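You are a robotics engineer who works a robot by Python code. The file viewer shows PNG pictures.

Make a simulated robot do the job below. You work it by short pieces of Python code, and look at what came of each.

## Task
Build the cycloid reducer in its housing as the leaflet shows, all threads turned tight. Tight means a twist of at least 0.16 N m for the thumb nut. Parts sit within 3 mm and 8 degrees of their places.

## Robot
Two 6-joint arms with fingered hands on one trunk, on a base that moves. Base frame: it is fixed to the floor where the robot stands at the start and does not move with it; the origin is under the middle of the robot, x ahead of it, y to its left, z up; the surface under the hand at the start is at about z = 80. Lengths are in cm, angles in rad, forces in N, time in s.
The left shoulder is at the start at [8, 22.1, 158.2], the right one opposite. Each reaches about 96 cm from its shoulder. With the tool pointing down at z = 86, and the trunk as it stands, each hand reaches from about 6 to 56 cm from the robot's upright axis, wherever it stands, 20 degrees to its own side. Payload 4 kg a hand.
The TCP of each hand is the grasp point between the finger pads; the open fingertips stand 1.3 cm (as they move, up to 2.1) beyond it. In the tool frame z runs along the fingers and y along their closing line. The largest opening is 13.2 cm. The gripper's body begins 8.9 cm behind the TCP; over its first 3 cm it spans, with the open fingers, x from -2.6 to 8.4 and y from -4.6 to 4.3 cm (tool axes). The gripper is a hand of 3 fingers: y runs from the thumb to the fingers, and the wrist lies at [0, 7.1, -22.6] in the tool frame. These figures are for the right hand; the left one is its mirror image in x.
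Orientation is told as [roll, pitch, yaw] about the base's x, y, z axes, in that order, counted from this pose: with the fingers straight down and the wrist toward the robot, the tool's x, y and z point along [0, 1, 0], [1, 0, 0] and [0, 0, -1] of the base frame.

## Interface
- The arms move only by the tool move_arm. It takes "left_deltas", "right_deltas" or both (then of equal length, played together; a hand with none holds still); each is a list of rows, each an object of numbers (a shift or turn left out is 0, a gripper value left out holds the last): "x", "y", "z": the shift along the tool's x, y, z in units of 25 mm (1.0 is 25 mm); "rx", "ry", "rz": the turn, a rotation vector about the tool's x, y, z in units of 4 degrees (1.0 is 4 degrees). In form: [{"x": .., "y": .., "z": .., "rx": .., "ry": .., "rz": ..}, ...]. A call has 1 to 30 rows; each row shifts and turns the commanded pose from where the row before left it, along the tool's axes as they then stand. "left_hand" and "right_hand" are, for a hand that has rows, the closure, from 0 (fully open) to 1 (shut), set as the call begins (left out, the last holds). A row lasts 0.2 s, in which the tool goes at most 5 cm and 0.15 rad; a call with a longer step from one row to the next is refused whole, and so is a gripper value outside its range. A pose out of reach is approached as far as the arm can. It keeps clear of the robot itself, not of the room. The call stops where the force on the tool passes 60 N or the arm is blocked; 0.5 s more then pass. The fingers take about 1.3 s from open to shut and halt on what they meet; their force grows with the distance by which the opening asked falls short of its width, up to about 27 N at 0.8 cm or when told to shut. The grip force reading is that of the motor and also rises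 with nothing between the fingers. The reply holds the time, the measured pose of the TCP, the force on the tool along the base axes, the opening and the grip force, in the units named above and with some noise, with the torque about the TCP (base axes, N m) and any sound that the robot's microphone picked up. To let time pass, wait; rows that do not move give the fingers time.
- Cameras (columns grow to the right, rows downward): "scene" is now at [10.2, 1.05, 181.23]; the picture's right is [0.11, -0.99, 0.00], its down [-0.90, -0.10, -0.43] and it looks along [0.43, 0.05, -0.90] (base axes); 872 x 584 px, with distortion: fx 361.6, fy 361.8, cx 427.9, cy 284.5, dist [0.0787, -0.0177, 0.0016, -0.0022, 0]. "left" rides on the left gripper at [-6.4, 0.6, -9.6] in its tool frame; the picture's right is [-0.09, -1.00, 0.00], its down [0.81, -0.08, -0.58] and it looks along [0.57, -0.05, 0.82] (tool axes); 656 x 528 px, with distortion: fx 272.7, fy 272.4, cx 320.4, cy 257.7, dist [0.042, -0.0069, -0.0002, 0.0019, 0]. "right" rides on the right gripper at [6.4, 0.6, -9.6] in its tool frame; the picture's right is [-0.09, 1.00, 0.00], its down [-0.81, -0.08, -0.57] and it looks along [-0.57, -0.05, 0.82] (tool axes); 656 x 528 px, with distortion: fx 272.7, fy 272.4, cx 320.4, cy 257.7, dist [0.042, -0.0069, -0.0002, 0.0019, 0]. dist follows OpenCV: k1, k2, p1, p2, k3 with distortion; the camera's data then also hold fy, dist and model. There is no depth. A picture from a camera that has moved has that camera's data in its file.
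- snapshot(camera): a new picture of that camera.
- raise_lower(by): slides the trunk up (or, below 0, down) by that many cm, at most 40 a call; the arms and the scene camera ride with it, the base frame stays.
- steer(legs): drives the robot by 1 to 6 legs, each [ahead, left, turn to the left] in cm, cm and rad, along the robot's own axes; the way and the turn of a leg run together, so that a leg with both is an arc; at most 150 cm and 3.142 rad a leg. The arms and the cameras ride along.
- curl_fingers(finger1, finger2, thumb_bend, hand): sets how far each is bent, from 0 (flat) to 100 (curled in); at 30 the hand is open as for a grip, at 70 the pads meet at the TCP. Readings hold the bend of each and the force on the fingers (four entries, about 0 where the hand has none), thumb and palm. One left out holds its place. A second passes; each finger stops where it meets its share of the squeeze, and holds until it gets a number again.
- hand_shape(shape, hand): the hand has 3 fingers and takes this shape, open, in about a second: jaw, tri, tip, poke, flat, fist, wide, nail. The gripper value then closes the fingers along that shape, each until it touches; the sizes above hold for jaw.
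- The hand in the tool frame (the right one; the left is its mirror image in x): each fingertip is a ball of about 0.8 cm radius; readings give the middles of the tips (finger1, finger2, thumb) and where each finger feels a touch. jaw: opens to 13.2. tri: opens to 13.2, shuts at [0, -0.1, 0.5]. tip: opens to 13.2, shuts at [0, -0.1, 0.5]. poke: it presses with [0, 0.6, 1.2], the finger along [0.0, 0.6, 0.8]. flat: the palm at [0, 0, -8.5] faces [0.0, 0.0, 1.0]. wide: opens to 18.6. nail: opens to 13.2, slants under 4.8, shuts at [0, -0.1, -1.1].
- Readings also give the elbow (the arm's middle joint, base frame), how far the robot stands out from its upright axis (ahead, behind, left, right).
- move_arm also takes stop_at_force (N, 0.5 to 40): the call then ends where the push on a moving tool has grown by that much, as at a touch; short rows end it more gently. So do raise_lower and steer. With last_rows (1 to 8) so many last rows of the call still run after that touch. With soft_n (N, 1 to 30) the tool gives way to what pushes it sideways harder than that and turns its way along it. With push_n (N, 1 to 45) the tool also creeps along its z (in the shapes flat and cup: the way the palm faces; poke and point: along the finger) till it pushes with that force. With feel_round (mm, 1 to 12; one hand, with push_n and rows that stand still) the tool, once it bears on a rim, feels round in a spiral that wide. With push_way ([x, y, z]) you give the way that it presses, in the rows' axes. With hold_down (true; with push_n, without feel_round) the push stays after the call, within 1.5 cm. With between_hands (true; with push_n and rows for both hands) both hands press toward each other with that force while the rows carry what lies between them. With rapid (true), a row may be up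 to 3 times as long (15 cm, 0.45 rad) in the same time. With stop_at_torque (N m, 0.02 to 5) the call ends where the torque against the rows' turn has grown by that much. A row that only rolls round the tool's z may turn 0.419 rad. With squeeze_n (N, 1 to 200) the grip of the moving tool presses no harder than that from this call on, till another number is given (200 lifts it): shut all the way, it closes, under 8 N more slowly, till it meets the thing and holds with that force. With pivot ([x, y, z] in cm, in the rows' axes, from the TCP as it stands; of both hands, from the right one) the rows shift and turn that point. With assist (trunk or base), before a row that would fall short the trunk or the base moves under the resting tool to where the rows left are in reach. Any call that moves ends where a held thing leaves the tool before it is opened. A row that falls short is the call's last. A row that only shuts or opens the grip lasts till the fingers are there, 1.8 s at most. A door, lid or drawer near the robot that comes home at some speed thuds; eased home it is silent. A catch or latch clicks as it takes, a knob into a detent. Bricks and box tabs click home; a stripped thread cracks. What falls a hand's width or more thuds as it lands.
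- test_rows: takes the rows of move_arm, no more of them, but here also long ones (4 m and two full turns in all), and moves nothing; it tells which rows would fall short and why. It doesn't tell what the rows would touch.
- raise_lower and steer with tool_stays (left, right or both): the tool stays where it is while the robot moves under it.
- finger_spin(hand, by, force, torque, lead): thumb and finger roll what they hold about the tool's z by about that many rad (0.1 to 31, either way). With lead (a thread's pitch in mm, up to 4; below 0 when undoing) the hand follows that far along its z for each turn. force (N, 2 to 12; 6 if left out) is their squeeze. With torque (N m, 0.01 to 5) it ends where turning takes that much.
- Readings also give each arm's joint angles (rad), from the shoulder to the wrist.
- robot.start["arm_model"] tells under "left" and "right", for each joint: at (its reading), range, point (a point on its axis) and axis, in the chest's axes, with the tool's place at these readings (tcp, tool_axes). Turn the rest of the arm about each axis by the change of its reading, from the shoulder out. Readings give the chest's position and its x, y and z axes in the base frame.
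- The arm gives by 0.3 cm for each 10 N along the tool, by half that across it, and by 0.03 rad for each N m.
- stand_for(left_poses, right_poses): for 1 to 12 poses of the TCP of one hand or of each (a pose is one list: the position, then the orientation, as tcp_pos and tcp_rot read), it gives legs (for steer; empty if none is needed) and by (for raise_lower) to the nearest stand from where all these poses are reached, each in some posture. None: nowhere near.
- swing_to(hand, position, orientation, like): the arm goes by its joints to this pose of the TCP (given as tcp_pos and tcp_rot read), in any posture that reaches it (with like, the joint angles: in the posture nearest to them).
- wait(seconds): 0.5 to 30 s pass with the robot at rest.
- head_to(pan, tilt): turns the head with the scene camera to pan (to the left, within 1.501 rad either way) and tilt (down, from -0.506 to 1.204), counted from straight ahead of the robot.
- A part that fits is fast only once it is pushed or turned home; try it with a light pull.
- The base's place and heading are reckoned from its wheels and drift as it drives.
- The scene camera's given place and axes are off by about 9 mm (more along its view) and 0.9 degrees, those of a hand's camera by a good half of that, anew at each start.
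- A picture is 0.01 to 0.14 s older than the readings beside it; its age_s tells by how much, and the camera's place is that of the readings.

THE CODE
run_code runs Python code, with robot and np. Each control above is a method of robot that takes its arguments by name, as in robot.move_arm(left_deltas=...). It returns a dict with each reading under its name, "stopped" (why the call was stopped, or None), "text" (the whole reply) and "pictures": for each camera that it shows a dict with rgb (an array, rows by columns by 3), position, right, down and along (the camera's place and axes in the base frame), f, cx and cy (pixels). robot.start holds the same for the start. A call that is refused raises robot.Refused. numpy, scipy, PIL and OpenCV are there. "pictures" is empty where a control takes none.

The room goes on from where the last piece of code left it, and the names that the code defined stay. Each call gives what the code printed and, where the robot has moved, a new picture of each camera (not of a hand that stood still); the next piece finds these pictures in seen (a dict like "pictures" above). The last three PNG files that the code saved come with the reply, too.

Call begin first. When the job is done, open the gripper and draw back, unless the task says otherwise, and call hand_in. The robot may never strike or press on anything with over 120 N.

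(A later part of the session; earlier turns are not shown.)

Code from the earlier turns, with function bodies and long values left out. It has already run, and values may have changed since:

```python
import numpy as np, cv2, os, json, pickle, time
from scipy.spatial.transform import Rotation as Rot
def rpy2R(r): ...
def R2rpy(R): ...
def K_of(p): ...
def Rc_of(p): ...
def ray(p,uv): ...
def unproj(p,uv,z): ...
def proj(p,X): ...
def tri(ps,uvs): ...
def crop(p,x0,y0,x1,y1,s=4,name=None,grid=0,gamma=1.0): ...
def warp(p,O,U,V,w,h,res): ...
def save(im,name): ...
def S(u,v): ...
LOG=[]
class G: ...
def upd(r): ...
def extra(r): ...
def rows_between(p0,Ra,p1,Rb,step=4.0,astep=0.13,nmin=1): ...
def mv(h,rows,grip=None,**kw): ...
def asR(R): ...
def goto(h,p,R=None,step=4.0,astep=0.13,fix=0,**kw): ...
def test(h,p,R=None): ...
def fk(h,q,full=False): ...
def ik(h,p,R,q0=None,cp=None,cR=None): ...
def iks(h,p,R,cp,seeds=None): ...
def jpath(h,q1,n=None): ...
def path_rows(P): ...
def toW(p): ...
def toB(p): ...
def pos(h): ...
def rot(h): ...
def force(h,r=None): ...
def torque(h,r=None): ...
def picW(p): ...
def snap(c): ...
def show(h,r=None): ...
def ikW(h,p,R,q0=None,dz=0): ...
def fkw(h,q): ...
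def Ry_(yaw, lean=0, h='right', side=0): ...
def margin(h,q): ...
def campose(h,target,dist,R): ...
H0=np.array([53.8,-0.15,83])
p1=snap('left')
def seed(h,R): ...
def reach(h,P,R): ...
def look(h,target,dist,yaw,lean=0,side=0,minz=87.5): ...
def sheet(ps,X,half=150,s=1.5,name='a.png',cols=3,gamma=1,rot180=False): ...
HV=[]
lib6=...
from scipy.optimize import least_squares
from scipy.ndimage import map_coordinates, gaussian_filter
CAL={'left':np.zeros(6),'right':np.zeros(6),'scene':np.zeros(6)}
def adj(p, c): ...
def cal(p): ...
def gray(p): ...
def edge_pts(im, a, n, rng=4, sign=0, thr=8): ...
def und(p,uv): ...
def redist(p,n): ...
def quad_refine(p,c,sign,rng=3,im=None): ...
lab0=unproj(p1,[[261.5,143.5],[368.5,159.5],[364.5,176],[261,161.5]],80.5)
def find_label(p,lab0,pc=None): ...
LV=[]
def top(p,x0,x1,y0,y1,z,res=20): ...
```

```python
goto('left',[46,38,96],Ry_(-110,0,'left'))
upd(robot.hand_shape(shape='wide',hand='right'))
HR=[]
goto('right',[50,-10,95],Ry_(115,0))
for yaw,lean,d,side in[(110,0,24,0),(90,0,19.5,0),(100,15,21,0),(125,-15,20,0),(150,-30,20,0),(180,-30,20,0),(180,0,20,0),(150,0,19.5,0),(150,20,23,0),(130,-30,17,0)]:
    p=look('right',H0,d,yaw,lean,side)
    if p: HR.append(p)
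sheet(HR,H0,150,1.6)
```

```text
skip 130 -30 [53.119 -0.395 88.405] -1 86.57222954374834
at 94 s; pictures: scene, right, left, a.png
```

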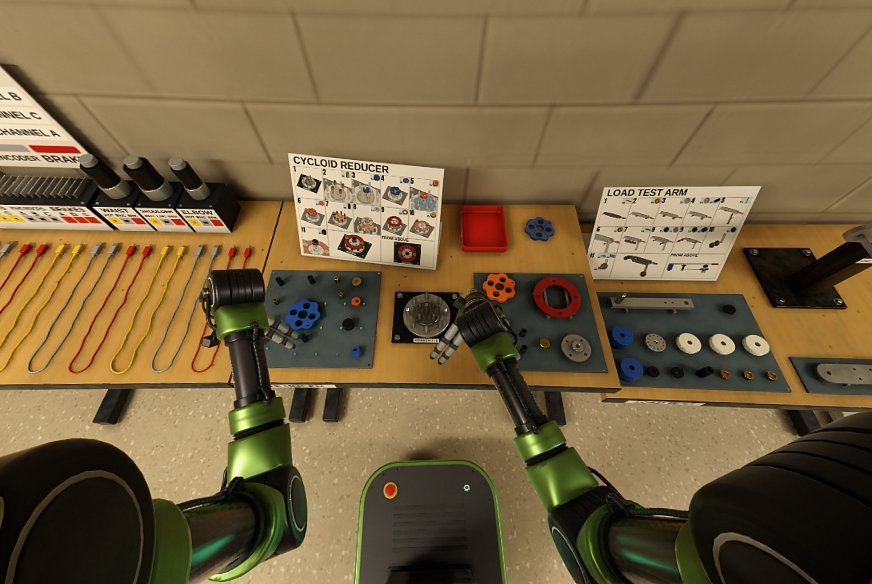

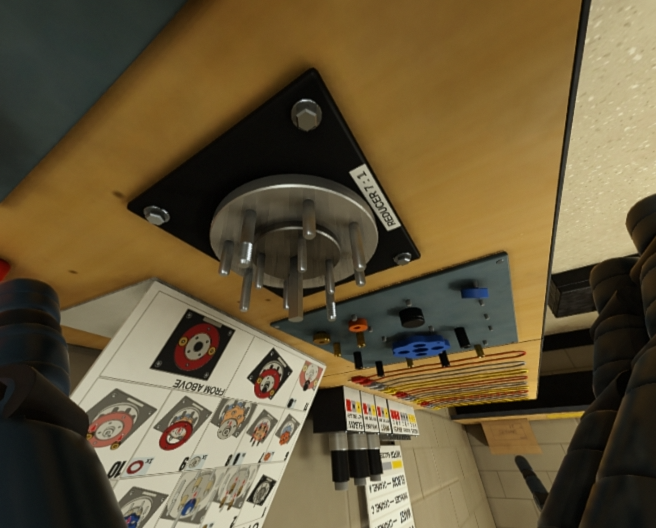

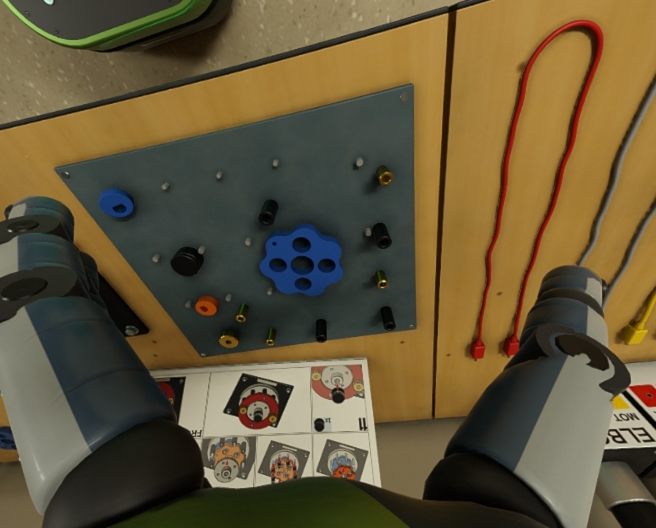

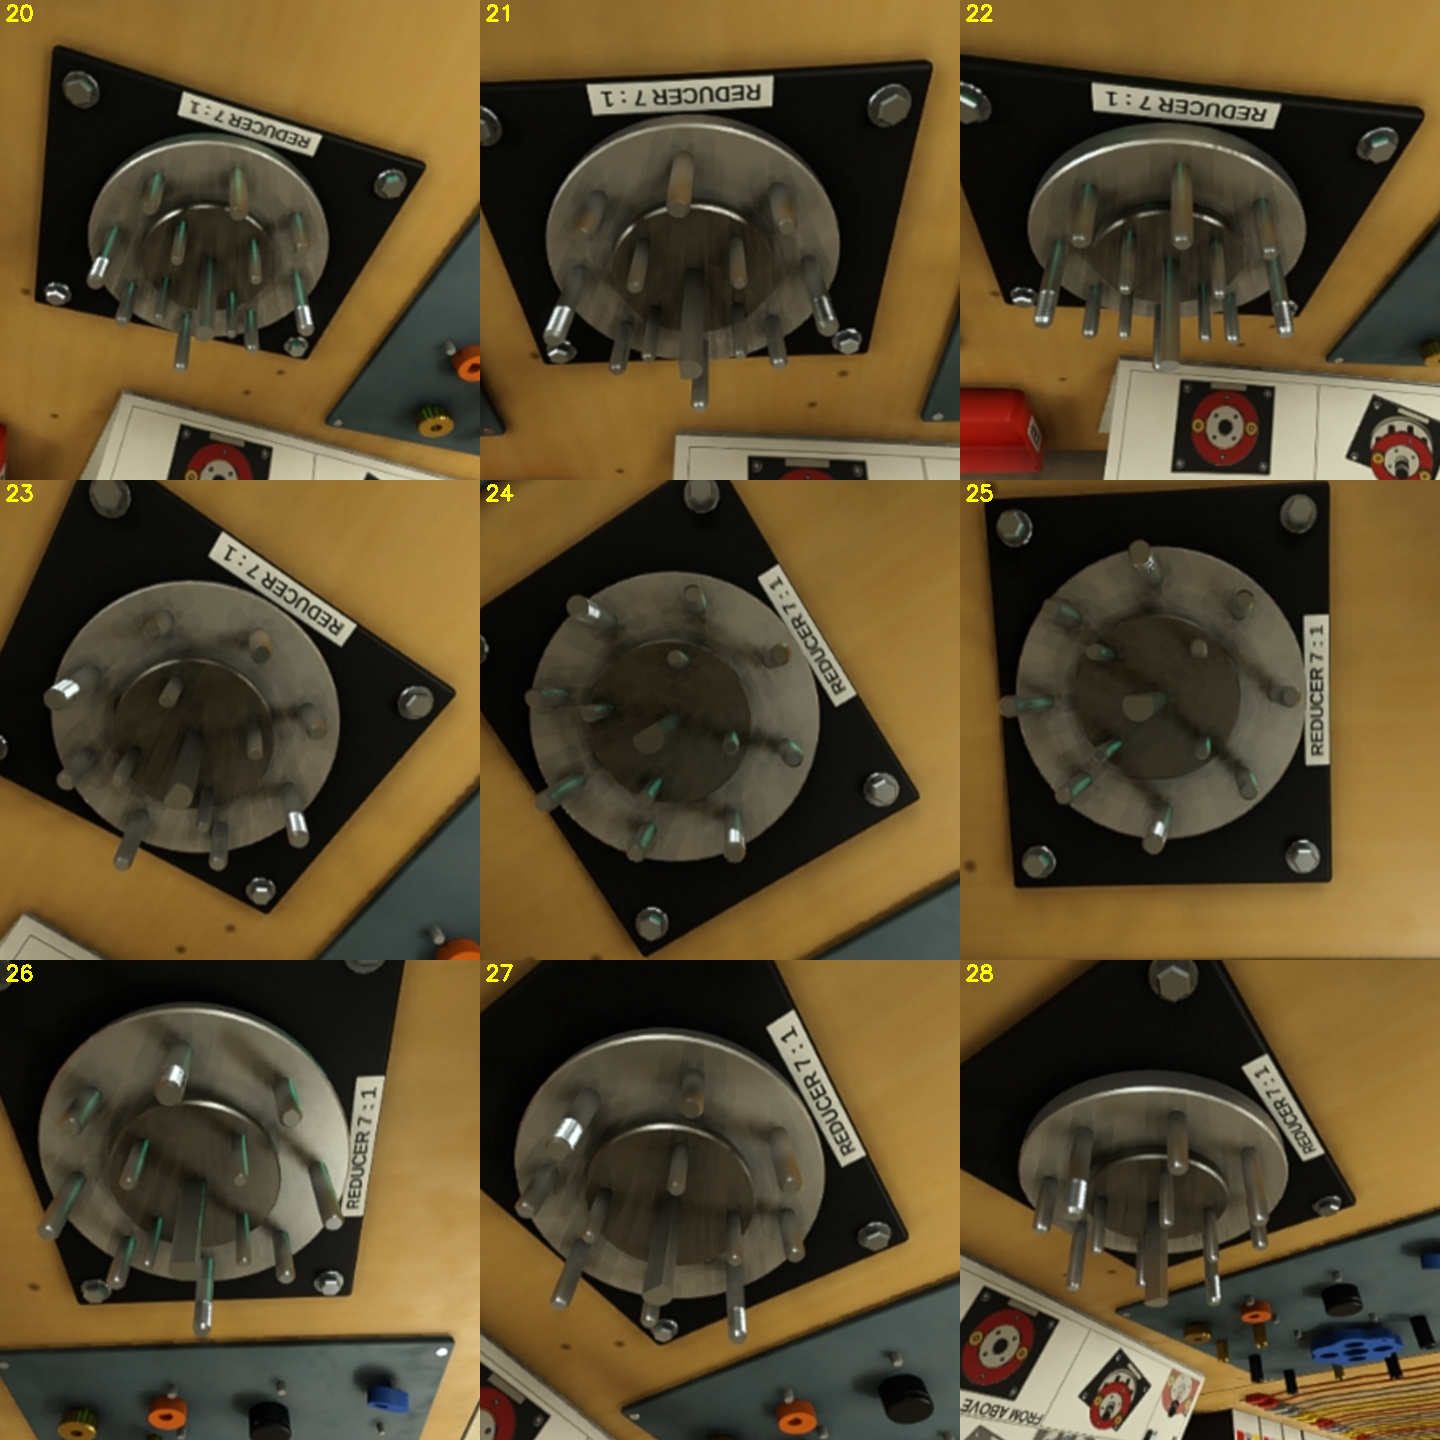

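```python
def find_label2(p,lab0):
    uv=proj(p,lab0);im=p['rgb'].astype(int)
    m=((im.min(2)>90)&(im[...,0]-im[...,2]<55)).astype(np.uint8)
    m=cv2.morphologyEx(m,cv2.MORPH_CLOSE,np.ones((3,3),np.uint8))
    # template search of the predicted quad over shift and scale
    best=None
    for sc in(0.95,1,1.04,1.08,1.12):
        q=(uv-uv.mean(0))*sc;T=np.zeros((161,161),np.float32);cv2.fillConvexPoly(T,np.round((q+80)*16).astype(np.int32),1,cv2.LINE_8,4)
        D=cv2.dilate(T,np.ones((7,7),np.uint8))-T;T=T/T.sum()-D/D.sum()
        r=cv2.filter2D(p['rgb'][...,2].astype(np.float32),-1,T)
        c=np.round(uv.mean(0)).astype(int);w=r[c[1]-30:c[1]+31,c[0]-30:c[0]+31];j=np.unravel_index(w.argmax(),w.shape)
        if best is None or w.max()>best[0]: best=(w.max(),q+c+[j[1]-30,j[0]-30])
    return quad_refine(p,best[1],-1,3,p['rgb'][...,2].astype(float))
lab0=np.c_[np.array([47.49,-4.3,47.83,2.55,48.92,2.5,48.58,-4.36]).reshape(4,2),np.full(4,80.5)]
V=[p1]+HV+HR
for p in V:
    p['lab']=find_label2(p,lab0)
    print(p['id'],unproj(p,p['lab'],80.5)[:,:2].ravel() if p['lab'] is not None else None)
def Hpts(h,L):
    c,s=np.cos(h[3]),np.sin(h[3]);L=np.array(L,float)
    return L@np.array([[c,s,0],[-s,c,0],[0,0,1]])+h[:3]
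def res(x):
    out=[]
    L=Hpts(x[12:16],[[-x[17]/2,-x[16]/2,0],[-x[17]/2,x[16]/2,0],[x[17]/2,x[16]/2,0],[x[17]/2,-x[16]/2,0]])
    for p in V:
        if p['lab'] is None: continue
        out.append((proj(adj(p,x[:6] if p['cam']=='left' else x[6:12]),L)-p['lab']).ravel())
    out.append(x[:12]/np.tile([.5,.5,.8,.008,.008,.008],2)*0.7)
    return np.concatenate(out)
x0=np.r_[np.zeros(12),48.2,-0.9,80.5,-0.05,6.87,1.1]
s=least_squares(res,x0,loss='soft_l1');print(s.x);print(res(s.x)[:-12].reshape(-1,8))
xl=s.x
```

```text
6 [47.355 -4.344 47.664  2.517 48.772  2.481 48.447 -4.389]
7 [47.436 -4.453 47.784  2.439 48.889  2.394 48.555 -4.492]
8 [47.359 -4.319 47.684  2.56  48.794  2.516 48.463 -4.375]
9 [47.496 -4.27  47.826  2.614 48.908  2.562 48.569 -4.326]
10 [47.606 -4.281 47.924  2.595 49.     2.543 48.644 -4.31 ]
11 [47.394 -4.474 47.75   2.398 48.853  2.337 48.424 -4.474]
12 [47.494 -4.35  47.833  2.473 48.93   2.42  48.603 -4.398]
20 [47.52  -4.808 47.855  2.718 49.073  2.663 48.746 -4.864]
21 [47.31  -5.093 47.65   2.564 48.883  2.466 48.539 -5.134]
22 [47.5   -4.973 47.843  2.713 49.083  2.637 48.723 -4.995]
23 [47.255 -4.935 47.606  2.619 48.823  2.563 48.474 -5.   ]
24 [47.239 -4.794 47.599  2.764 48.747  2.709 48.437 -4.851]
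25 [47.12  -4.711 47.497  2.826 48.662  2.806 48.305 -4.794]
26 [47.109 -4.444 47.495  3.168 48.486  3.102 48.351 -4.527]
27 [47.203 -4.501 47.584  3.112 48.815  3.053 48.429 -4.571]
28 [47.381 -4.304 47.752  3.305 48.999  3.237 48.62  -4.37 ]
[-0.233  0.513 -0.706  0.009  0.006  0.001 -0.093 -0.182  0.957  0.002  0.011 -0.001 48.084 -1.096 80.971 -0.043  7.026  1.122]
[[-0.551  0.906 -0.391  0.799 -0.527  0.626 -0.622  1.006]
 [ 0.36   0.295  0.613 -0.409  0.545 -0.344  0.158  0.216]
 [-0.026  0.526  0.279  0.004  0.169 -0.056  0.043  0.495]
 [-1.045 -0.892 -0.817 -1.745 -0.514 -1.594 -0.583 -0.712]
 [-0.862 -0.135 -0.933 -1.198 -0.488 -1.21   0.048  0.123]
 [ 1.659  0.494  1.529 -0.454  1.549 -0.624  2.544  0.957]
 [ 0.034  1.041  0.419 -0.306  0.487 -0.294 -0.064  1.007]
 [-0.559 -0.841 -1.09  -0.711 -1.003 -0.923 -0.519 -1.132]
 [ 0.356 -0.035 -0.671  0.352 -0.071 -0.07   0.003 -0.234]
 [ 0.067  0.245 -1.282  0.423 -0.932  0.11  -0.589  0.134]
 [ 1.37   0.988  0.65   0.57   0.809  0.363  1.559  0.792]
 [ 0.823  0.494  0.549 -0.465  0.102 -0.103  0.881  0.482]
 [ 0.138  1.386  0.738  0.528  0.383  0.198  0.094  1.751]
 [ 1.04   0.191  1.1   -0.431 -1.426 -0.131  1.595  0.523]
 [-0.795 -1.035 -0.857 -1.366 -0.571 -1.416 -0.473 -0.996]
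 [-0.119  0.05  -0.525 -0.155 -0.091 -0.228  0.265 -0.066]]
at 94 s; pictures: none, as the robot has not moved
```

```python
CAL['left']=xl[:6].copy();CAL['right']=xl[6:12].copy()
c=cal(p1);print(unproj(c,[[167,127.5],[453,169],[388,324],[196.5,306]],80.97))
c=cal(HV[3]);
def topv(p,C,half,z,res=40): return warp(p,[C[0]+half,C[1]+half,z],[0,-1,0],[-1,0,0],2*half,2*half,res)
save(np.vstack([np.hstack([topv(cal(p),[54.3,-1.3],10,80.97,35) for p in (HV[2],HV[3])]),np.hstack([topv(cal(p),[54.3,-1.3],10,80.97,35) for p in (HR[4],HR[5])])]),'a.png')
```

```text
[[ 46.997 -10.227  80.97 ]
 [ 47.768   8.17   80.97 ]
 [ 62.952   7.412  80.97 ]
 [ 62.131 -10.836  80.97 ]]
at 94 s; pictures: a.png
```

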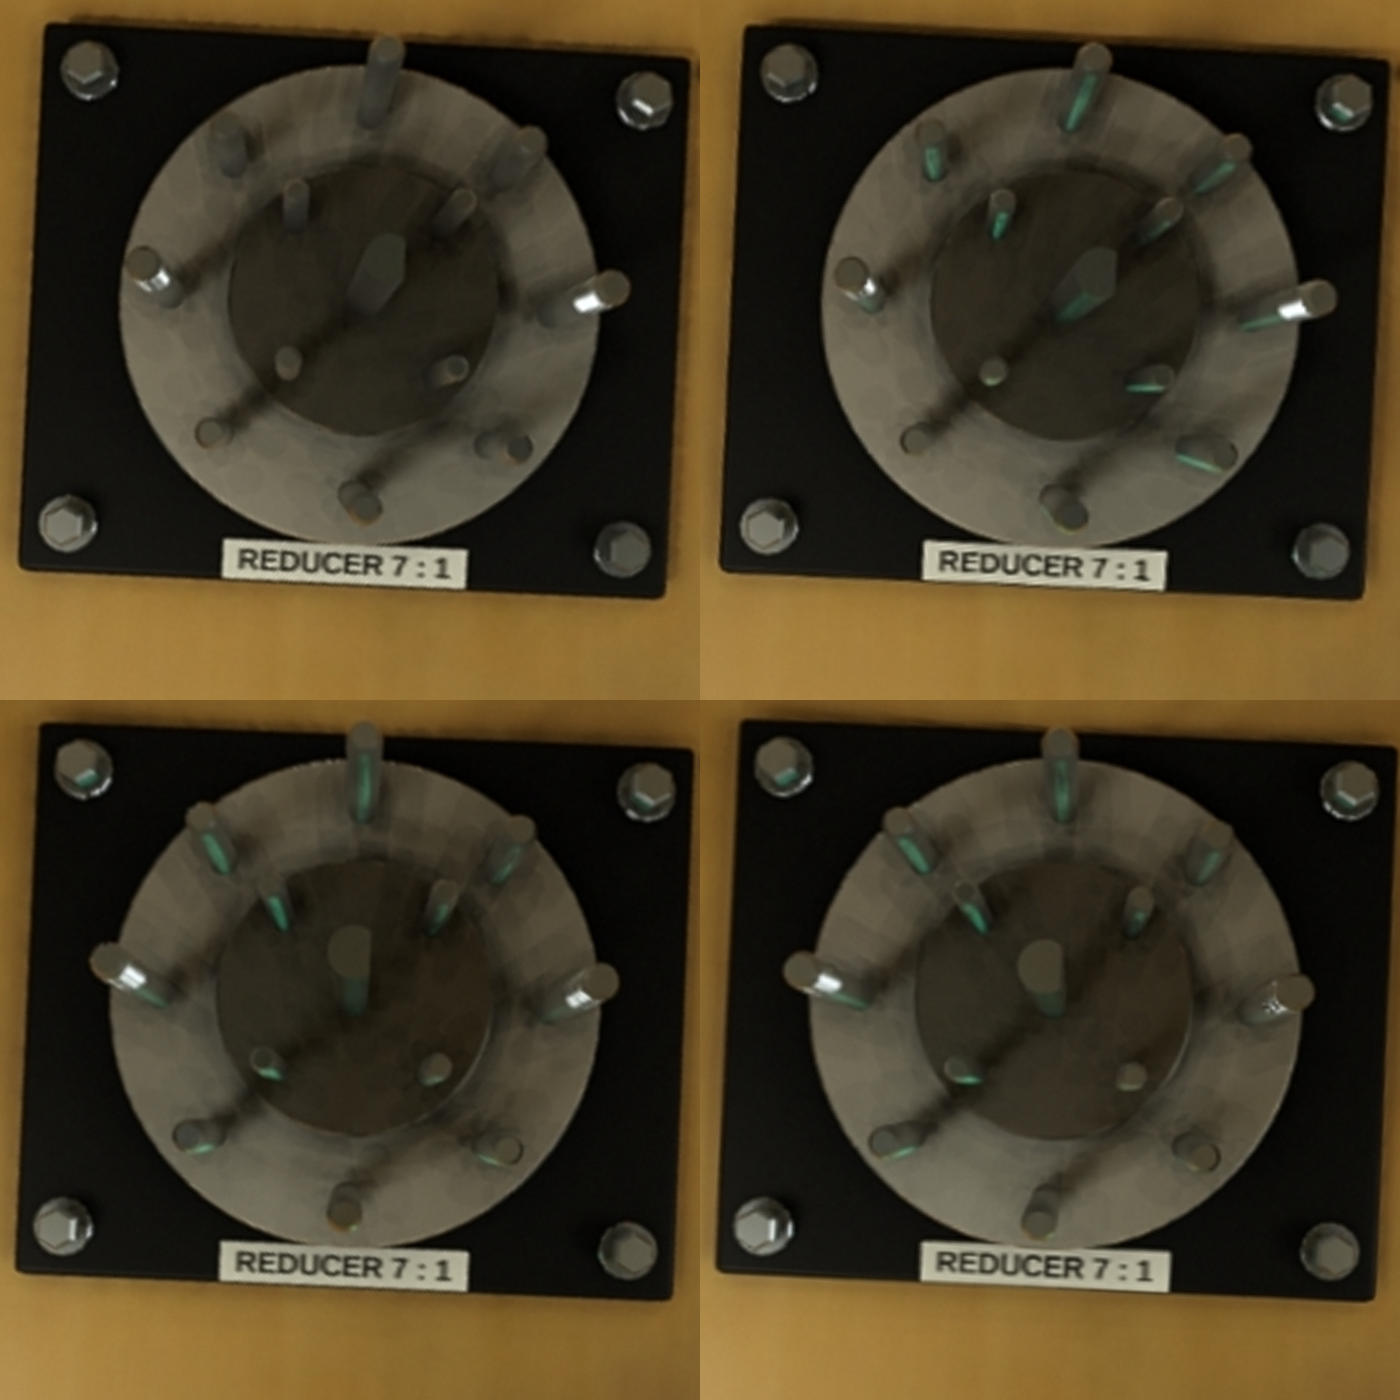

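```python
lib7=r'''
def Hpts(h,L):
    c,s=np.cos(h[3]),np.sin(h[3]);L=np.array(L,float)
    return L@np.array([[c,s,0],[-s,c,0],[0,0,1]])+h[:3]
def Hinv(h,X):
    c,s=np.cos(h[3]),np.sin(h[3]);return (np.array(X,float)-h[:3])@np.array([[c,-s,0],[s,c,0],[0,0,1]])
def model_edges(m,cpos,disc=True):
    # m: a,b,th,lx0,lx1,lw,Rd,zd ; gives points, tangents, outward normals (housing frame), sign of the step outward
    a,b,th,lx0,lx1,lw,Rd,zd=m;P=[];T=[];N=[];S=[];Kd=[]
    t=np.linspace(-.88,.88,30)
    for n,d,e in(([1,0,0],a,b),([-1,0,0],a,b),([0,1,0],b,a),([0,-1,0],b,a)):
        n=np.array(n,float);tt=np.array([-n[1],n[0],0]);z=-th if cpos@n>d else 0
        P.append(n*d+np.outer(t*e,tt)+[0,0,z]);T.append(np.tile(tt,(30,1)));N.append(np.tile(n,(30,1)));S+=[1]*30
        k=np.zeros(30)
        if n[0]<0: k[np.abs(t*e)<lw+.5]=-1
        Kd.append(k)
    t=np.linspace(-.9,.9,14)
    P.append(np.c_[np.full(14,lx0),t*lw,0*t]);T.append(np.tile([0,1,0],(14,1)));N.append(np.tile([-1,0,0],(14,1)));S+=[-1]*14;Kd.append(np.ones(14))
    P.append(np.c_[np.full(14,lx1),t*lw,0*t]);T.append(np.tile([0,1,0],(14,1)));N.append(np.tile([1,0,0],(14,1)));S+=[-1]*14;Kd.append(np.where(np.abs(t*lw)<2.2,-1,1))
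    t=np.linspace(.25,.75,5)
    for sg in(1,-1):
        P.append(np.c_[lx0+(lx1-lx0)*t,np.full(5,sg*lw),0*t]);T.append(np.tile([1,0,0],(5,1)));N.append(np.tile([0,sg,0],(5,1)));S+=[-1]*5;Kd.append(np.ones(5))
    an=np.arange(60)*np.pi/30;n=np.c_[np.cos(an),np.sin(an),0*an]
    P.append(n*Rd+[0,0,zd]);T.append(np.c_[-n[:,1],n[:,0],0*an]);N.append(n);S+=[-1]*60
    Kd.append(np.where((n@cpos<Rd-1.5)&disc&(np.abs(an-np.pi)>0.5),2,-1))
    return np.vstack(P),np.vstack(T),np.vstack(N),np.array(S),np.concatenate(Kd)
def normals2d(p,X,T,N):
    uv=proj(p,X);t=proj(p,X+T*.05)-uv;t/=np.linalg.norm(t,axis=1,keepdims=True)+1e-12
    n=np.c_[-t[:,1],t[:,0]];s=np.sign(((proj(p,X+N*.05)-uv)*n).sum(1));return uv,n*s[:,None]
def measure_edges(p,c,h,m,rng=4,disc=True):
    cpos=Hinv(h,c['position']);P,T,N,S,Kd=model_edges(m,cpos,disc);h0=np.r_[0,0,0,h[3]]
    uv,n=normals2d(c,Hpts(h,P),Hpts(h0,T),Hpts(h0,N))
    im=p['rgb'].astype(float);Y=im[...,0]*.5+im[...,1]*.5
    e=np.zeros_like(uv);ok=np.zeros(len(uv),bool)
    for sg in(1,-1):
        k=S==sg;e[k],ok[k],_=edge_pts(Y,uv[k],n[k],rng,sg,10)
    def col(q): return np.stack([map_coordinates(im[...,i],[q[:,1],q[:,0]],order=1,mode='nearest') for i in range(3)],1)
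    co=col(e+2.5*n);ci=col(e-2.5*n)
    wood=(co[:,0]>1.7*co[:,2])&(co[:,0]>55)&(co[:,1]>0.55*co[:,0])
    ok&=np.where(Kd==0,wood&(ci.max(1)<45),np.where(Kd==1,ci.min(1)>60,(co.max(1)<40)&(ci.min(1)>35)))&(Kd>=0)
    return dict(e=e[ok],n=n[ok],ok=ok,cpos=cpos,k=Kd[ok])
def edge_res(c,h,m,me):
    P=model_edges(m,me['cpos'])[0][me['ok']]
    return ((proj(c,Hpts(h,P))-me['e'])*me['n']).sum(1)
'''
open('lib7.py','w').write(lib7); exec(lib7)
h=np.array([54.95,-1.38,80.97,-0.043]);m=np.array([7.8,9.2,0.6,-7.43,-6.31,3.5,6.5,1.2])
x=np.r_[CAL['left'],CAL['right'],h,m,np.zeros(6*len(V))]
def cam_of(x,i):
    p=V[i];return adj(adj(p,x[:6] if p['cam']=='left' else x[6:12]),x[24+6*i:30+6*i])
sig=np.tile([.04,.04,.04,.002,.002,.002],len(V))
for it,rng in enumerate((6,4,2.5)):
    ME=[measure_edges(p,cam_of(x,i),x[12:16],x[16:24],rng) for i,p in enumerate(V)]
    def res(x):
        return np.concatenate([edge_res(cam_of(x,i),x[12:16],x[16:24],ME[i])/0.5 for i in range(len(V))]+[x[24:]/sig,x[:12]/np.tile([.5,.5,.8,.008,.008,.008],2)])
    from scipy.sparse import lil_matrix
    nn=[len(e['e']) for e in ME];Sp=lil_matrix((sum(nn)+len(x)-12,len(x)));o=0
    for i,k in enumerate(nn): Sp[o:o+k,:24]=1;Sp[o:o+k,24+6*i:30+6*i]=1;o+=k
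    for j in range(len(x)-24): Sp[o+j,24+j]=1
    for j in range(12): Sp[o+len(x)-24+j,j]=1
    from scipy.optimize._numdiff import approx_derivative,group_columns
    grp=group_columns(Sp)
    s=least_squares(res,x,jac=lambda x:approx_derivative(res,x,method='2-point',abs_step=1e-5,sparsity=(Sp,grp)).toarray(),loss='soft_l1',x_scale='jac',max_nfev=15);x=s.x
    print(nn,x[:24],[round(float(np.std(edge_res(cam_of(x,i),x[12:16],x[16:24],ME[i]))),2) for i in range(len(V))])
print(x[24:].reshape(-1,6)*[1,1,1,100,100,100])
print(np.sqrt(np.diag(np.linalg.inv(s.jac.T@s.jac)))[:24])
```

```text
[144, 144, 170, 178, 181, 152, 154, 141, 143, 132, 170, 140, 135, 81, 147, 102] [-0.245  0.471 -0.682  0.008  0.004 -0.002 -0.06  -0.216  1.098  0.003  0.012  0.    55.038 -1.388 81.052 -0.043  7.735  9.21   0.574 -7.636 -6.522  3.477
  6.426  1.248] [0.6, 0.41, 0.43, 0.31, 0.4, 0.89, 0.9, 0.3, 0.21, 0.4, 0.19, 0.29, 0.5, 0.77, 0.43, 0.54]
[145, 142, 172, 180, 182, 150, 153, 140, 140, 129, 171, 179, 181, 132, 154, 115] [ 0.024  0.188 -0.698 -0.009 -0.003  0.004 -0.01  -0.314  1.199 -0.006  0.006  0.006 55.398 -1.443 80.95  -0.052  7.846  9.31   0.661 -7.763 -6.64   3.498
  6.513  1.252] [0.31, 0.33, 0.23, 0.42, 0.76, 0.54, 0.46, 0.21, 0.13, 0.16, 0.17, 0.37, 0.33, 0.37, 0.43, 0.4]
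[143, 142, 170, 179, 182, 148, 151, 141, 141, 130, 171, 178, 180, 152, 152, 112] [ 0.018  0.191 -0.682 -0.009 -0.002  0.003 -0.023 -0.306  1.216 -0.006  0.006  0.006 55.405 -1.445 80.942 -0.051  7.842  9.308  0.658 -7.758 -6.637  3.497
  6.51   1.252] [0.15, 0.18, 0.21, 0.11, 0.61, 0.34, 0.31, 0.24, 0.13, 0.16, 0.21, 0.14, 0.23, 0.4, 0.33, 0.28]
[[-0.101  0.097  0.009 -0.207 -0.199 -0.085]
 [ 0.014 -0.025  0.014 -0.038 -0.083 -0.109]
 [ 0.005  0.049  0.043 -0.054 -0.097  0.004]
 [-0.015 -0.02  -0.066  0.398  0.01  -0.059]
 [ 0.029 -0.092 -0.092  0.156 -0.039 -0.016]
 [ 0.046  0.002  0.002  0.077  0.553  0.322]
 [-0.024  0.007  0.017 -0.389  0.17   0.101]
 [-0.046 -0.094 -0.027 -0.129  0.031 -0.02 ]
 [ 0.008  0.041 -0.041 -0.024 -0.099  0.092]
 [-0.036 -0.003 -0.053 -0.222 -0.055 -0.047]
 [ 0.008  0.059 -0.02   0.062  0.172  0.093]
 [ 0.024 -0.008 -0.023  0.174  0.058  0.178]
 [ 0.037  0.035  0.068  0.252  0.119  0.109]
 [ 0.099  0.05   0.082  0.367 -0.128 -0.029]
 [-0.029 -0.09   0.023 -0.122 -0.115 -0.332]
 [-0.023 -0.109  0.054 -0.297  0.062 -0.118]]
[0.045 0.048 0.199 0.001 0.002 0.002 0.047 0.048 0.184 0.001 0.002 0.002 0.042 0.037 0.075 0.003 0.068 0.081 0.019 0.068 0.058 0.031 0.057 0.014]
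at 94 s; pictures: none, as the robot has not moved
```

```python
XF=x.copy();CAL['left']=x[:6].copy();CAL['right']=x[6:12].copy();HH=x[12:16].copy();HM=x[16:24].copy()
VC={p['id']:cam_of(x,i) for i,p in enumerate(V)}
for nm,i in zip('abc',(22,25,26)):
    p=VC[i];uv=proj(p,HH[:3]+[0,0,3]);print(i,int(uv[0]-110),int(uv[1]-110))
    crop(p,uv[0]-110,uv[1]-110,uv[0]+110,uv[1]+110,6,nm+'.png',grid=10,gamma=0.7)
```

```text
22 191 169
25 185 134
26 183 140
at 94 s; pictures: a.png, b.png, c.png
```

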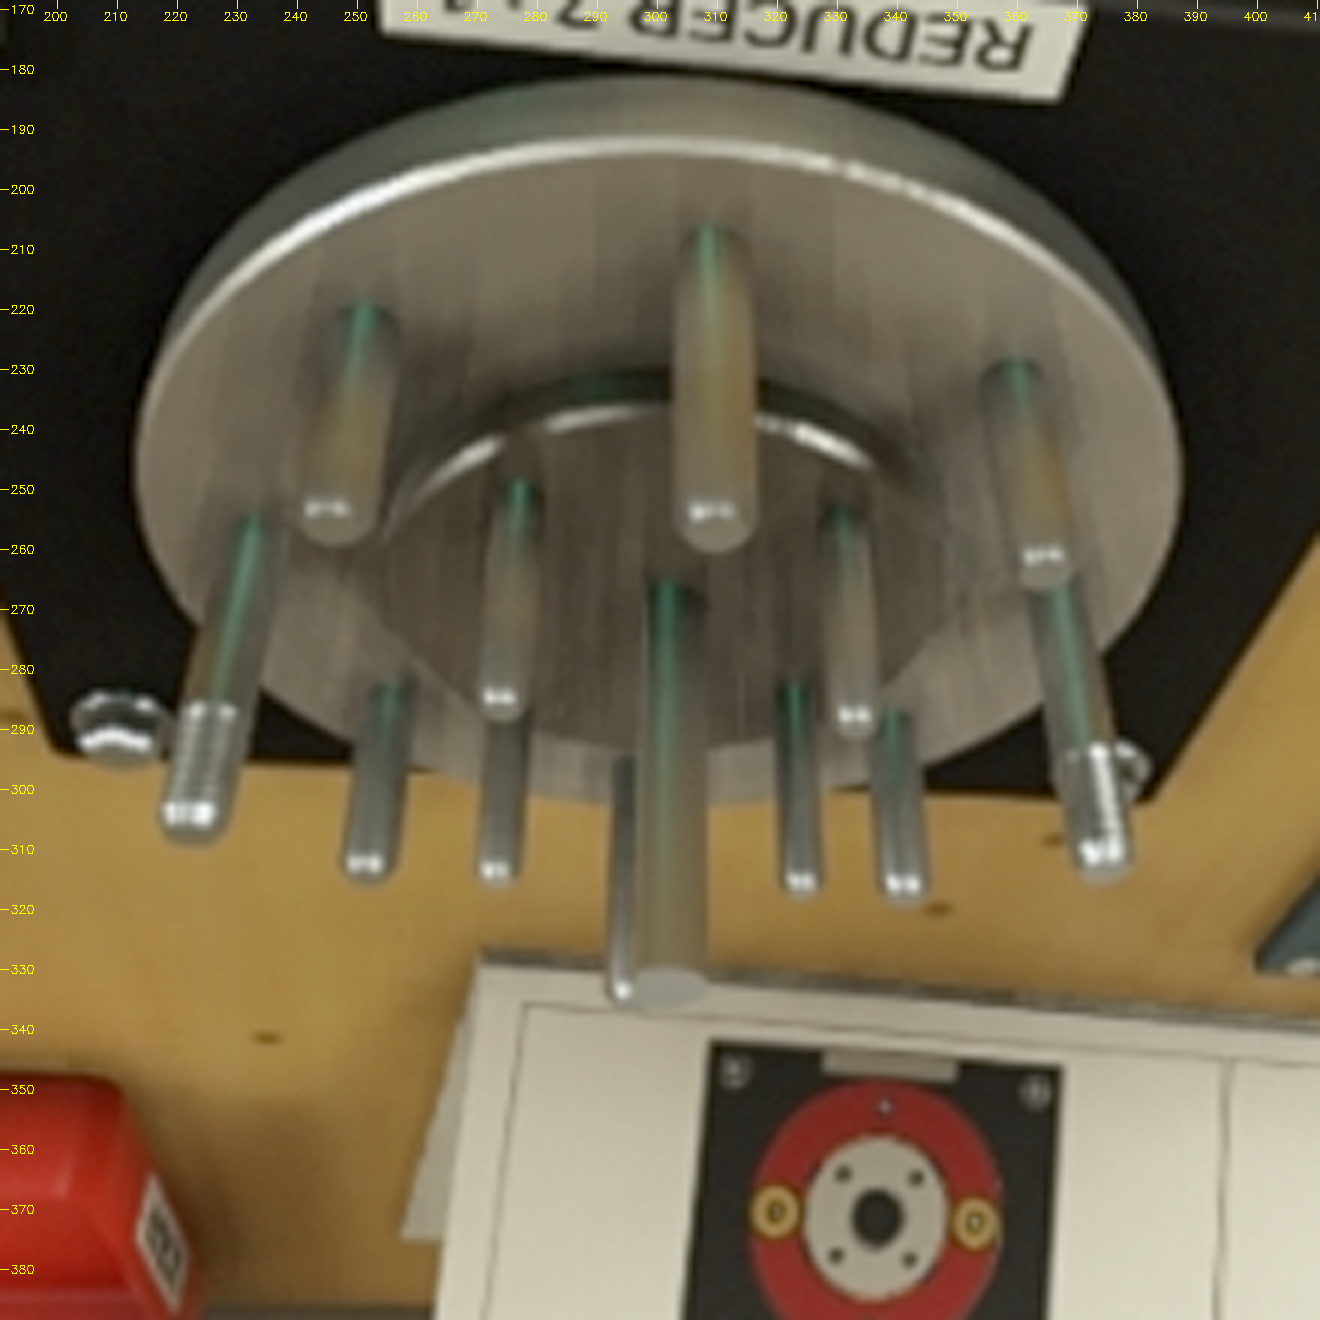

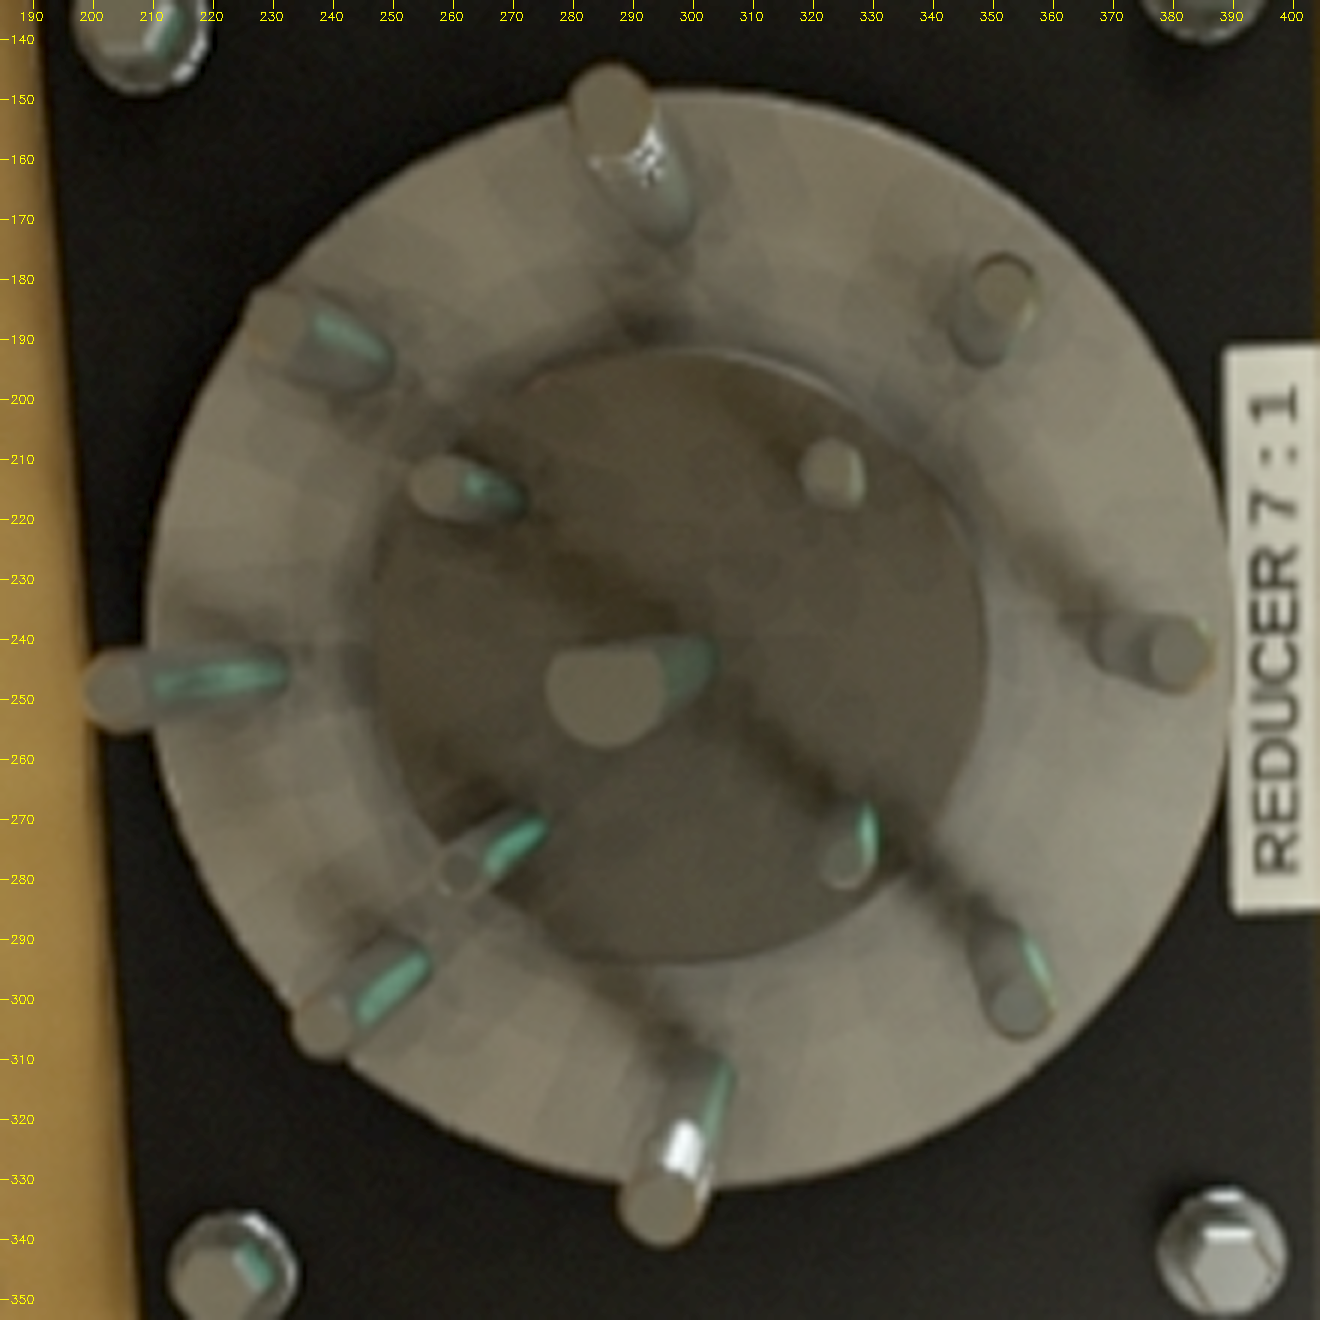

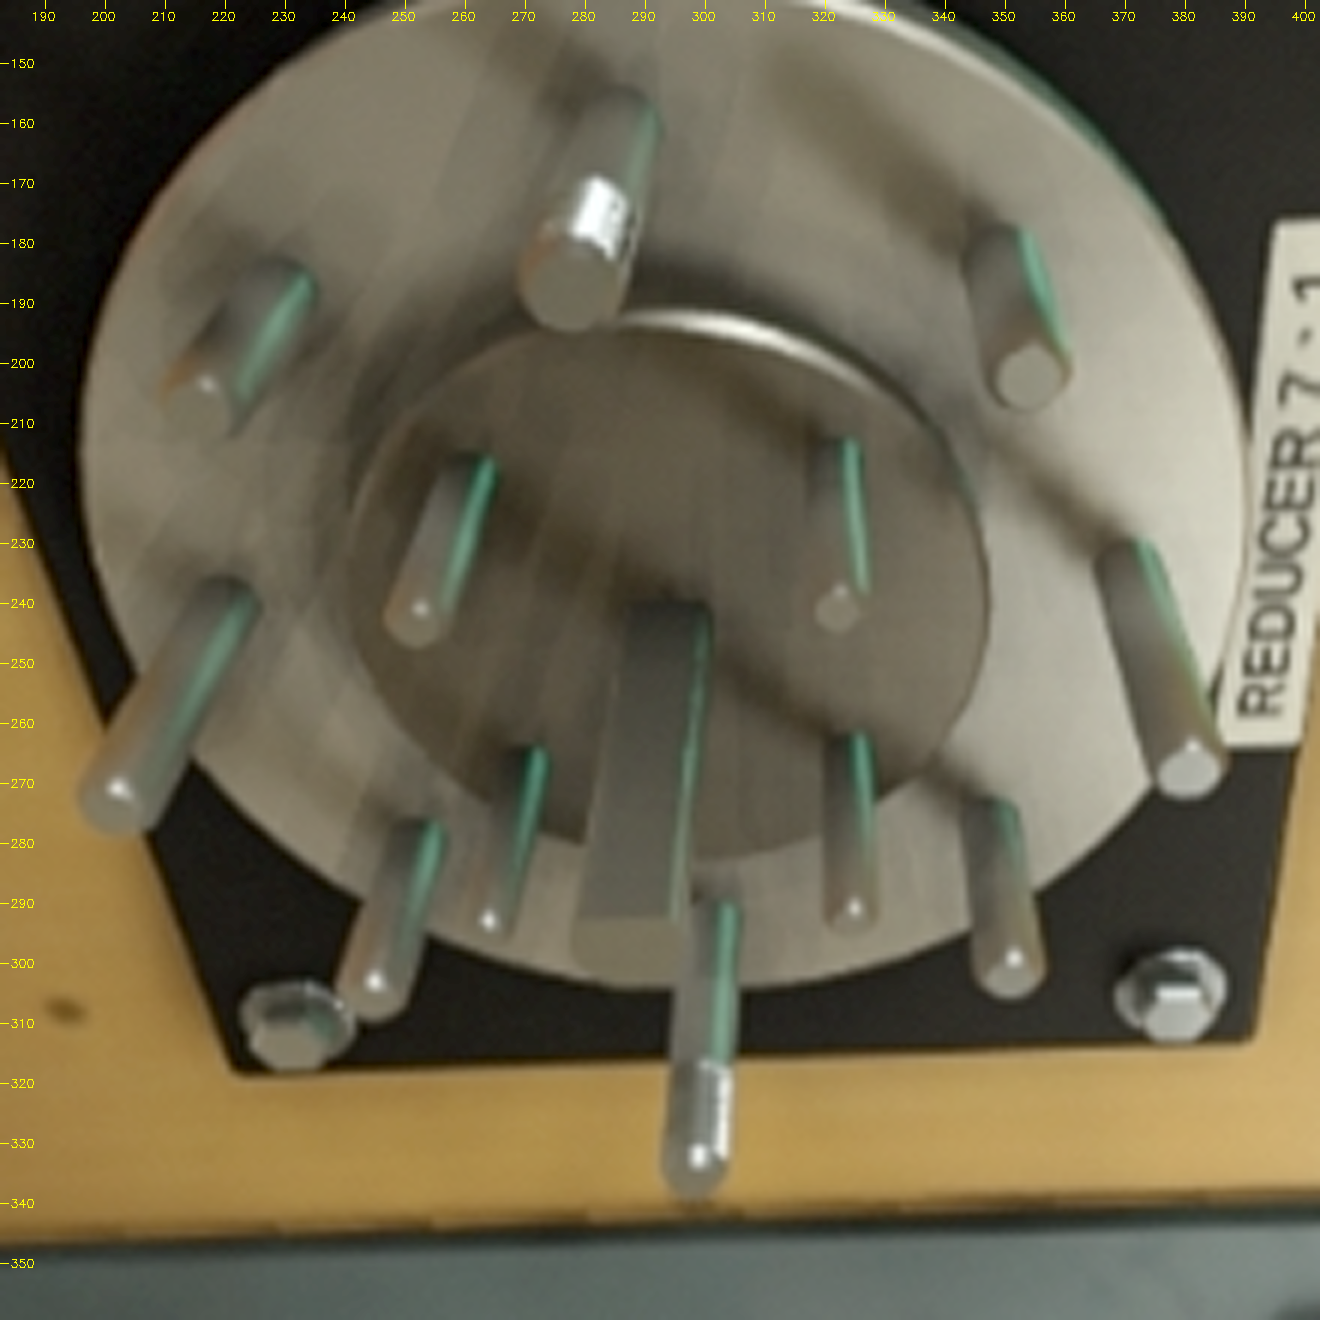

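```python
def U(x0,y0,s,uv): return (x0+(uv[0]+.5)/s-.5,y0+(uv[1]+.5)/s-.5)
pk={22:((191,169),dict(r180=(714,531),r225=(329,526),r135=(1044,570),r270=(191,829),r90=(1103,866),r315=(366,873),r45=(902,893),o225=(500,707),o135=(855,726),o315=(495,879),o45=(802,890),s=(665,987))),
25:((185,134),dict(r270=(610,102),r225=(1004,286),r180=(1178,656),r135=(1019,1010),r90=(658,1209),r45=(321,1027),r0=(116,692),r315=(276,322),o225=(828,471),o135=(845,863),o45=(462,873),o315=(438,487),s=(605,686))),
26:((183,140),dict(r270=(571,290),r225=(1028,378),r180=(1188,772),r135=(1009,976),r90=(692,1178),r45=(371,998),r0=(115,806),r315=(195,405),o225=(838,609),o135=(851,919),o45=(487,927),o315=(415,624),s=(630,943)))}
for k in pk[25][1]:
    ids=[i for i in pk if k in pk[i][1]]
    X,e=tri([VC[i] for i in ids],[U(*pk[i][0],6,pk[i][1][k]) for i in ids]);L=Hinv(HH,X)
    print(k,X,L,'R %.2f ang %.1f'%(np.hypot(*L[:2]),np.degrees(np.arctan2(L[1],L[0]))%360),e)
p=VC[25]
def dist25(a,b,z): return np.linalg.norm(unproj(p,U(185,134,6,a),HH[2]+z)-unproj(p,U(185,134,6,b),HH[2]+z))
print('shaft d',dist25((545,686),(666,686),7.3),'flat',dist25((605,648),(605,747),7.3),'ring pin',dist25((160,648),(160,727),4.5),'out pin',dist25((828,438),(828,508),4.2),'inner disc',dist25((680,346),(680,964),1.8))
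print(Hinv(HH,unproj(p,[U(185,134,6,(565,651)),U(185,134,6,(652,646))],HH[2]+7.3)))
```

```text
r270 [55.103 -6.587 86.467] [-0.04  -5.15   5.524] R 5.15 ang 269.6 [array([0. , 0.4]), array([0.1, 0.6]), array([ 0.2, -0.9])]
r225 [51.579 -4.903 85.026] [-3.645 -3.648  4.084] R 5.16 ang 225.0 [array([0.3, 0.5]), array([-0.1,  0.4]), array([ 0.5, -0.8])]
r180 [50.272 -1.176 85.99 ] [-5.14   0.007  5.047] R 5.14 ang 179.9 [array([0.4, 0.3]), array([ 0.1, -0. ]), array([ 0.1, -0.5])]
r135 [51.968  2.402 84.967] [-3.628  3.668  4.024] R 5.16 ang 134.7 [array([0.2, 0.2]), array([-0. , -0.1]), array([ 0. , -0.2])]
r90 [55.667  3.705 86.441] [-0.     5.157  5.498] R 5.16 ang 90.0 [array([0. , 0.2]), array([0.1, 0.2]), array([-0. , -0.3])]
r45 [59.224  1.999 85.019] [3.639 3.634 4.076] R 5.14 ang 45.0 [array([0.3, 0.2]), array([ 0.7, -0.1]), array([-0.6, -0.2])]
r0 [60.507 -1.701 85.991] [5.109 0.004 5.049] R 5.11 ang 0.0 [array([0.4, 0. ]), array([-0.4,  0.1])]
r315 [58.879 -5.268 84.982] [ 3.664 -3.641  4.039] R 5.17 ang 315.2 [array([0.2, 0.1]), array([ 0.2, -0.2]), array([-0.2, -0.1])]
o225 [53.421 -3.229 85.89 ] [-1.891 -1.883  4.948] R 2.67 ang 224.9 [array([0.4, 0.2]), array([ 0.3, -0.2]), array([-0.2, -0.4])]
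o135 [53.61   0.552 85.883] [-1.894  1.903  4.941] R 2.69 ang 134.9 [array([ 0.2, -0.1]), array([-0.1, -0.3]), array([0. , 0.2])]
o45 [57.368  0.344 85.889] [1.87  1.886 4.946] R 2.66 ang 45.3 [array([-0.1, -0.4]), array([ 0.1, -0.3]), array([-0.3,  0.7])]
o315 [57.184 -3.425 85.922] [ 1.877 -1.887  4.979] R 2.66 ang 314.8 [array([0.4, 0. ]), array([ 0.1, -0.4]), array([-0.1, -0. ])]
s [55.379 -1.433 88.102] [-0.026  0.011  7.159] R 0.03 ang 158.0 [array([-0.2,  0.1]), array([0.5, 0.3]), array([-0.4, -0.1])]
shaft d 1.0070780036606815 flat 0.8227391554455655 ring pin 0.7970008296909284 out pin 0.691588607731576 inner disc 7.17719365865293
[[ 0.293 -0.316  7.3  ]
 [-0.431 -0.332  7.3  ]]
at 94 s; pictures: none, as the robot has not moved
```

```python
RV=[]
goto('right',[50,-14,93],Ry_(140,0))
for T,d,yaw,lean in[([47,-19,81],20,150,-30),([58,-22,81],21,150,-25),([58,-22,81],21,100,0),([47,-20,81],21,100,0),([46,-33,81],21,90,0),([57,-36,81],21,100,0),([50,-35,81],22,125,-25),([78,-28,81],27,100,15)]:
    p=look('right',T,d,yaw,lean,minz=86)
    if p: RV.append(p)
print([p['id'] for p in RV])
save(np.vstack([np.hstack([RV[0]['rgb'],RV[1]['rgb']]),np.hstack([RV[2]['rgb'],RV[3]['rgb']])]),'a.png')
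save(np.hstack([p['rgb'] for p in RV[4:7]]),'b.png')
```

```text
[29, 30, 31, 32, 33, 34, 35, 36]
at 112 s; pictures: scene, right, a.png, b.png
```

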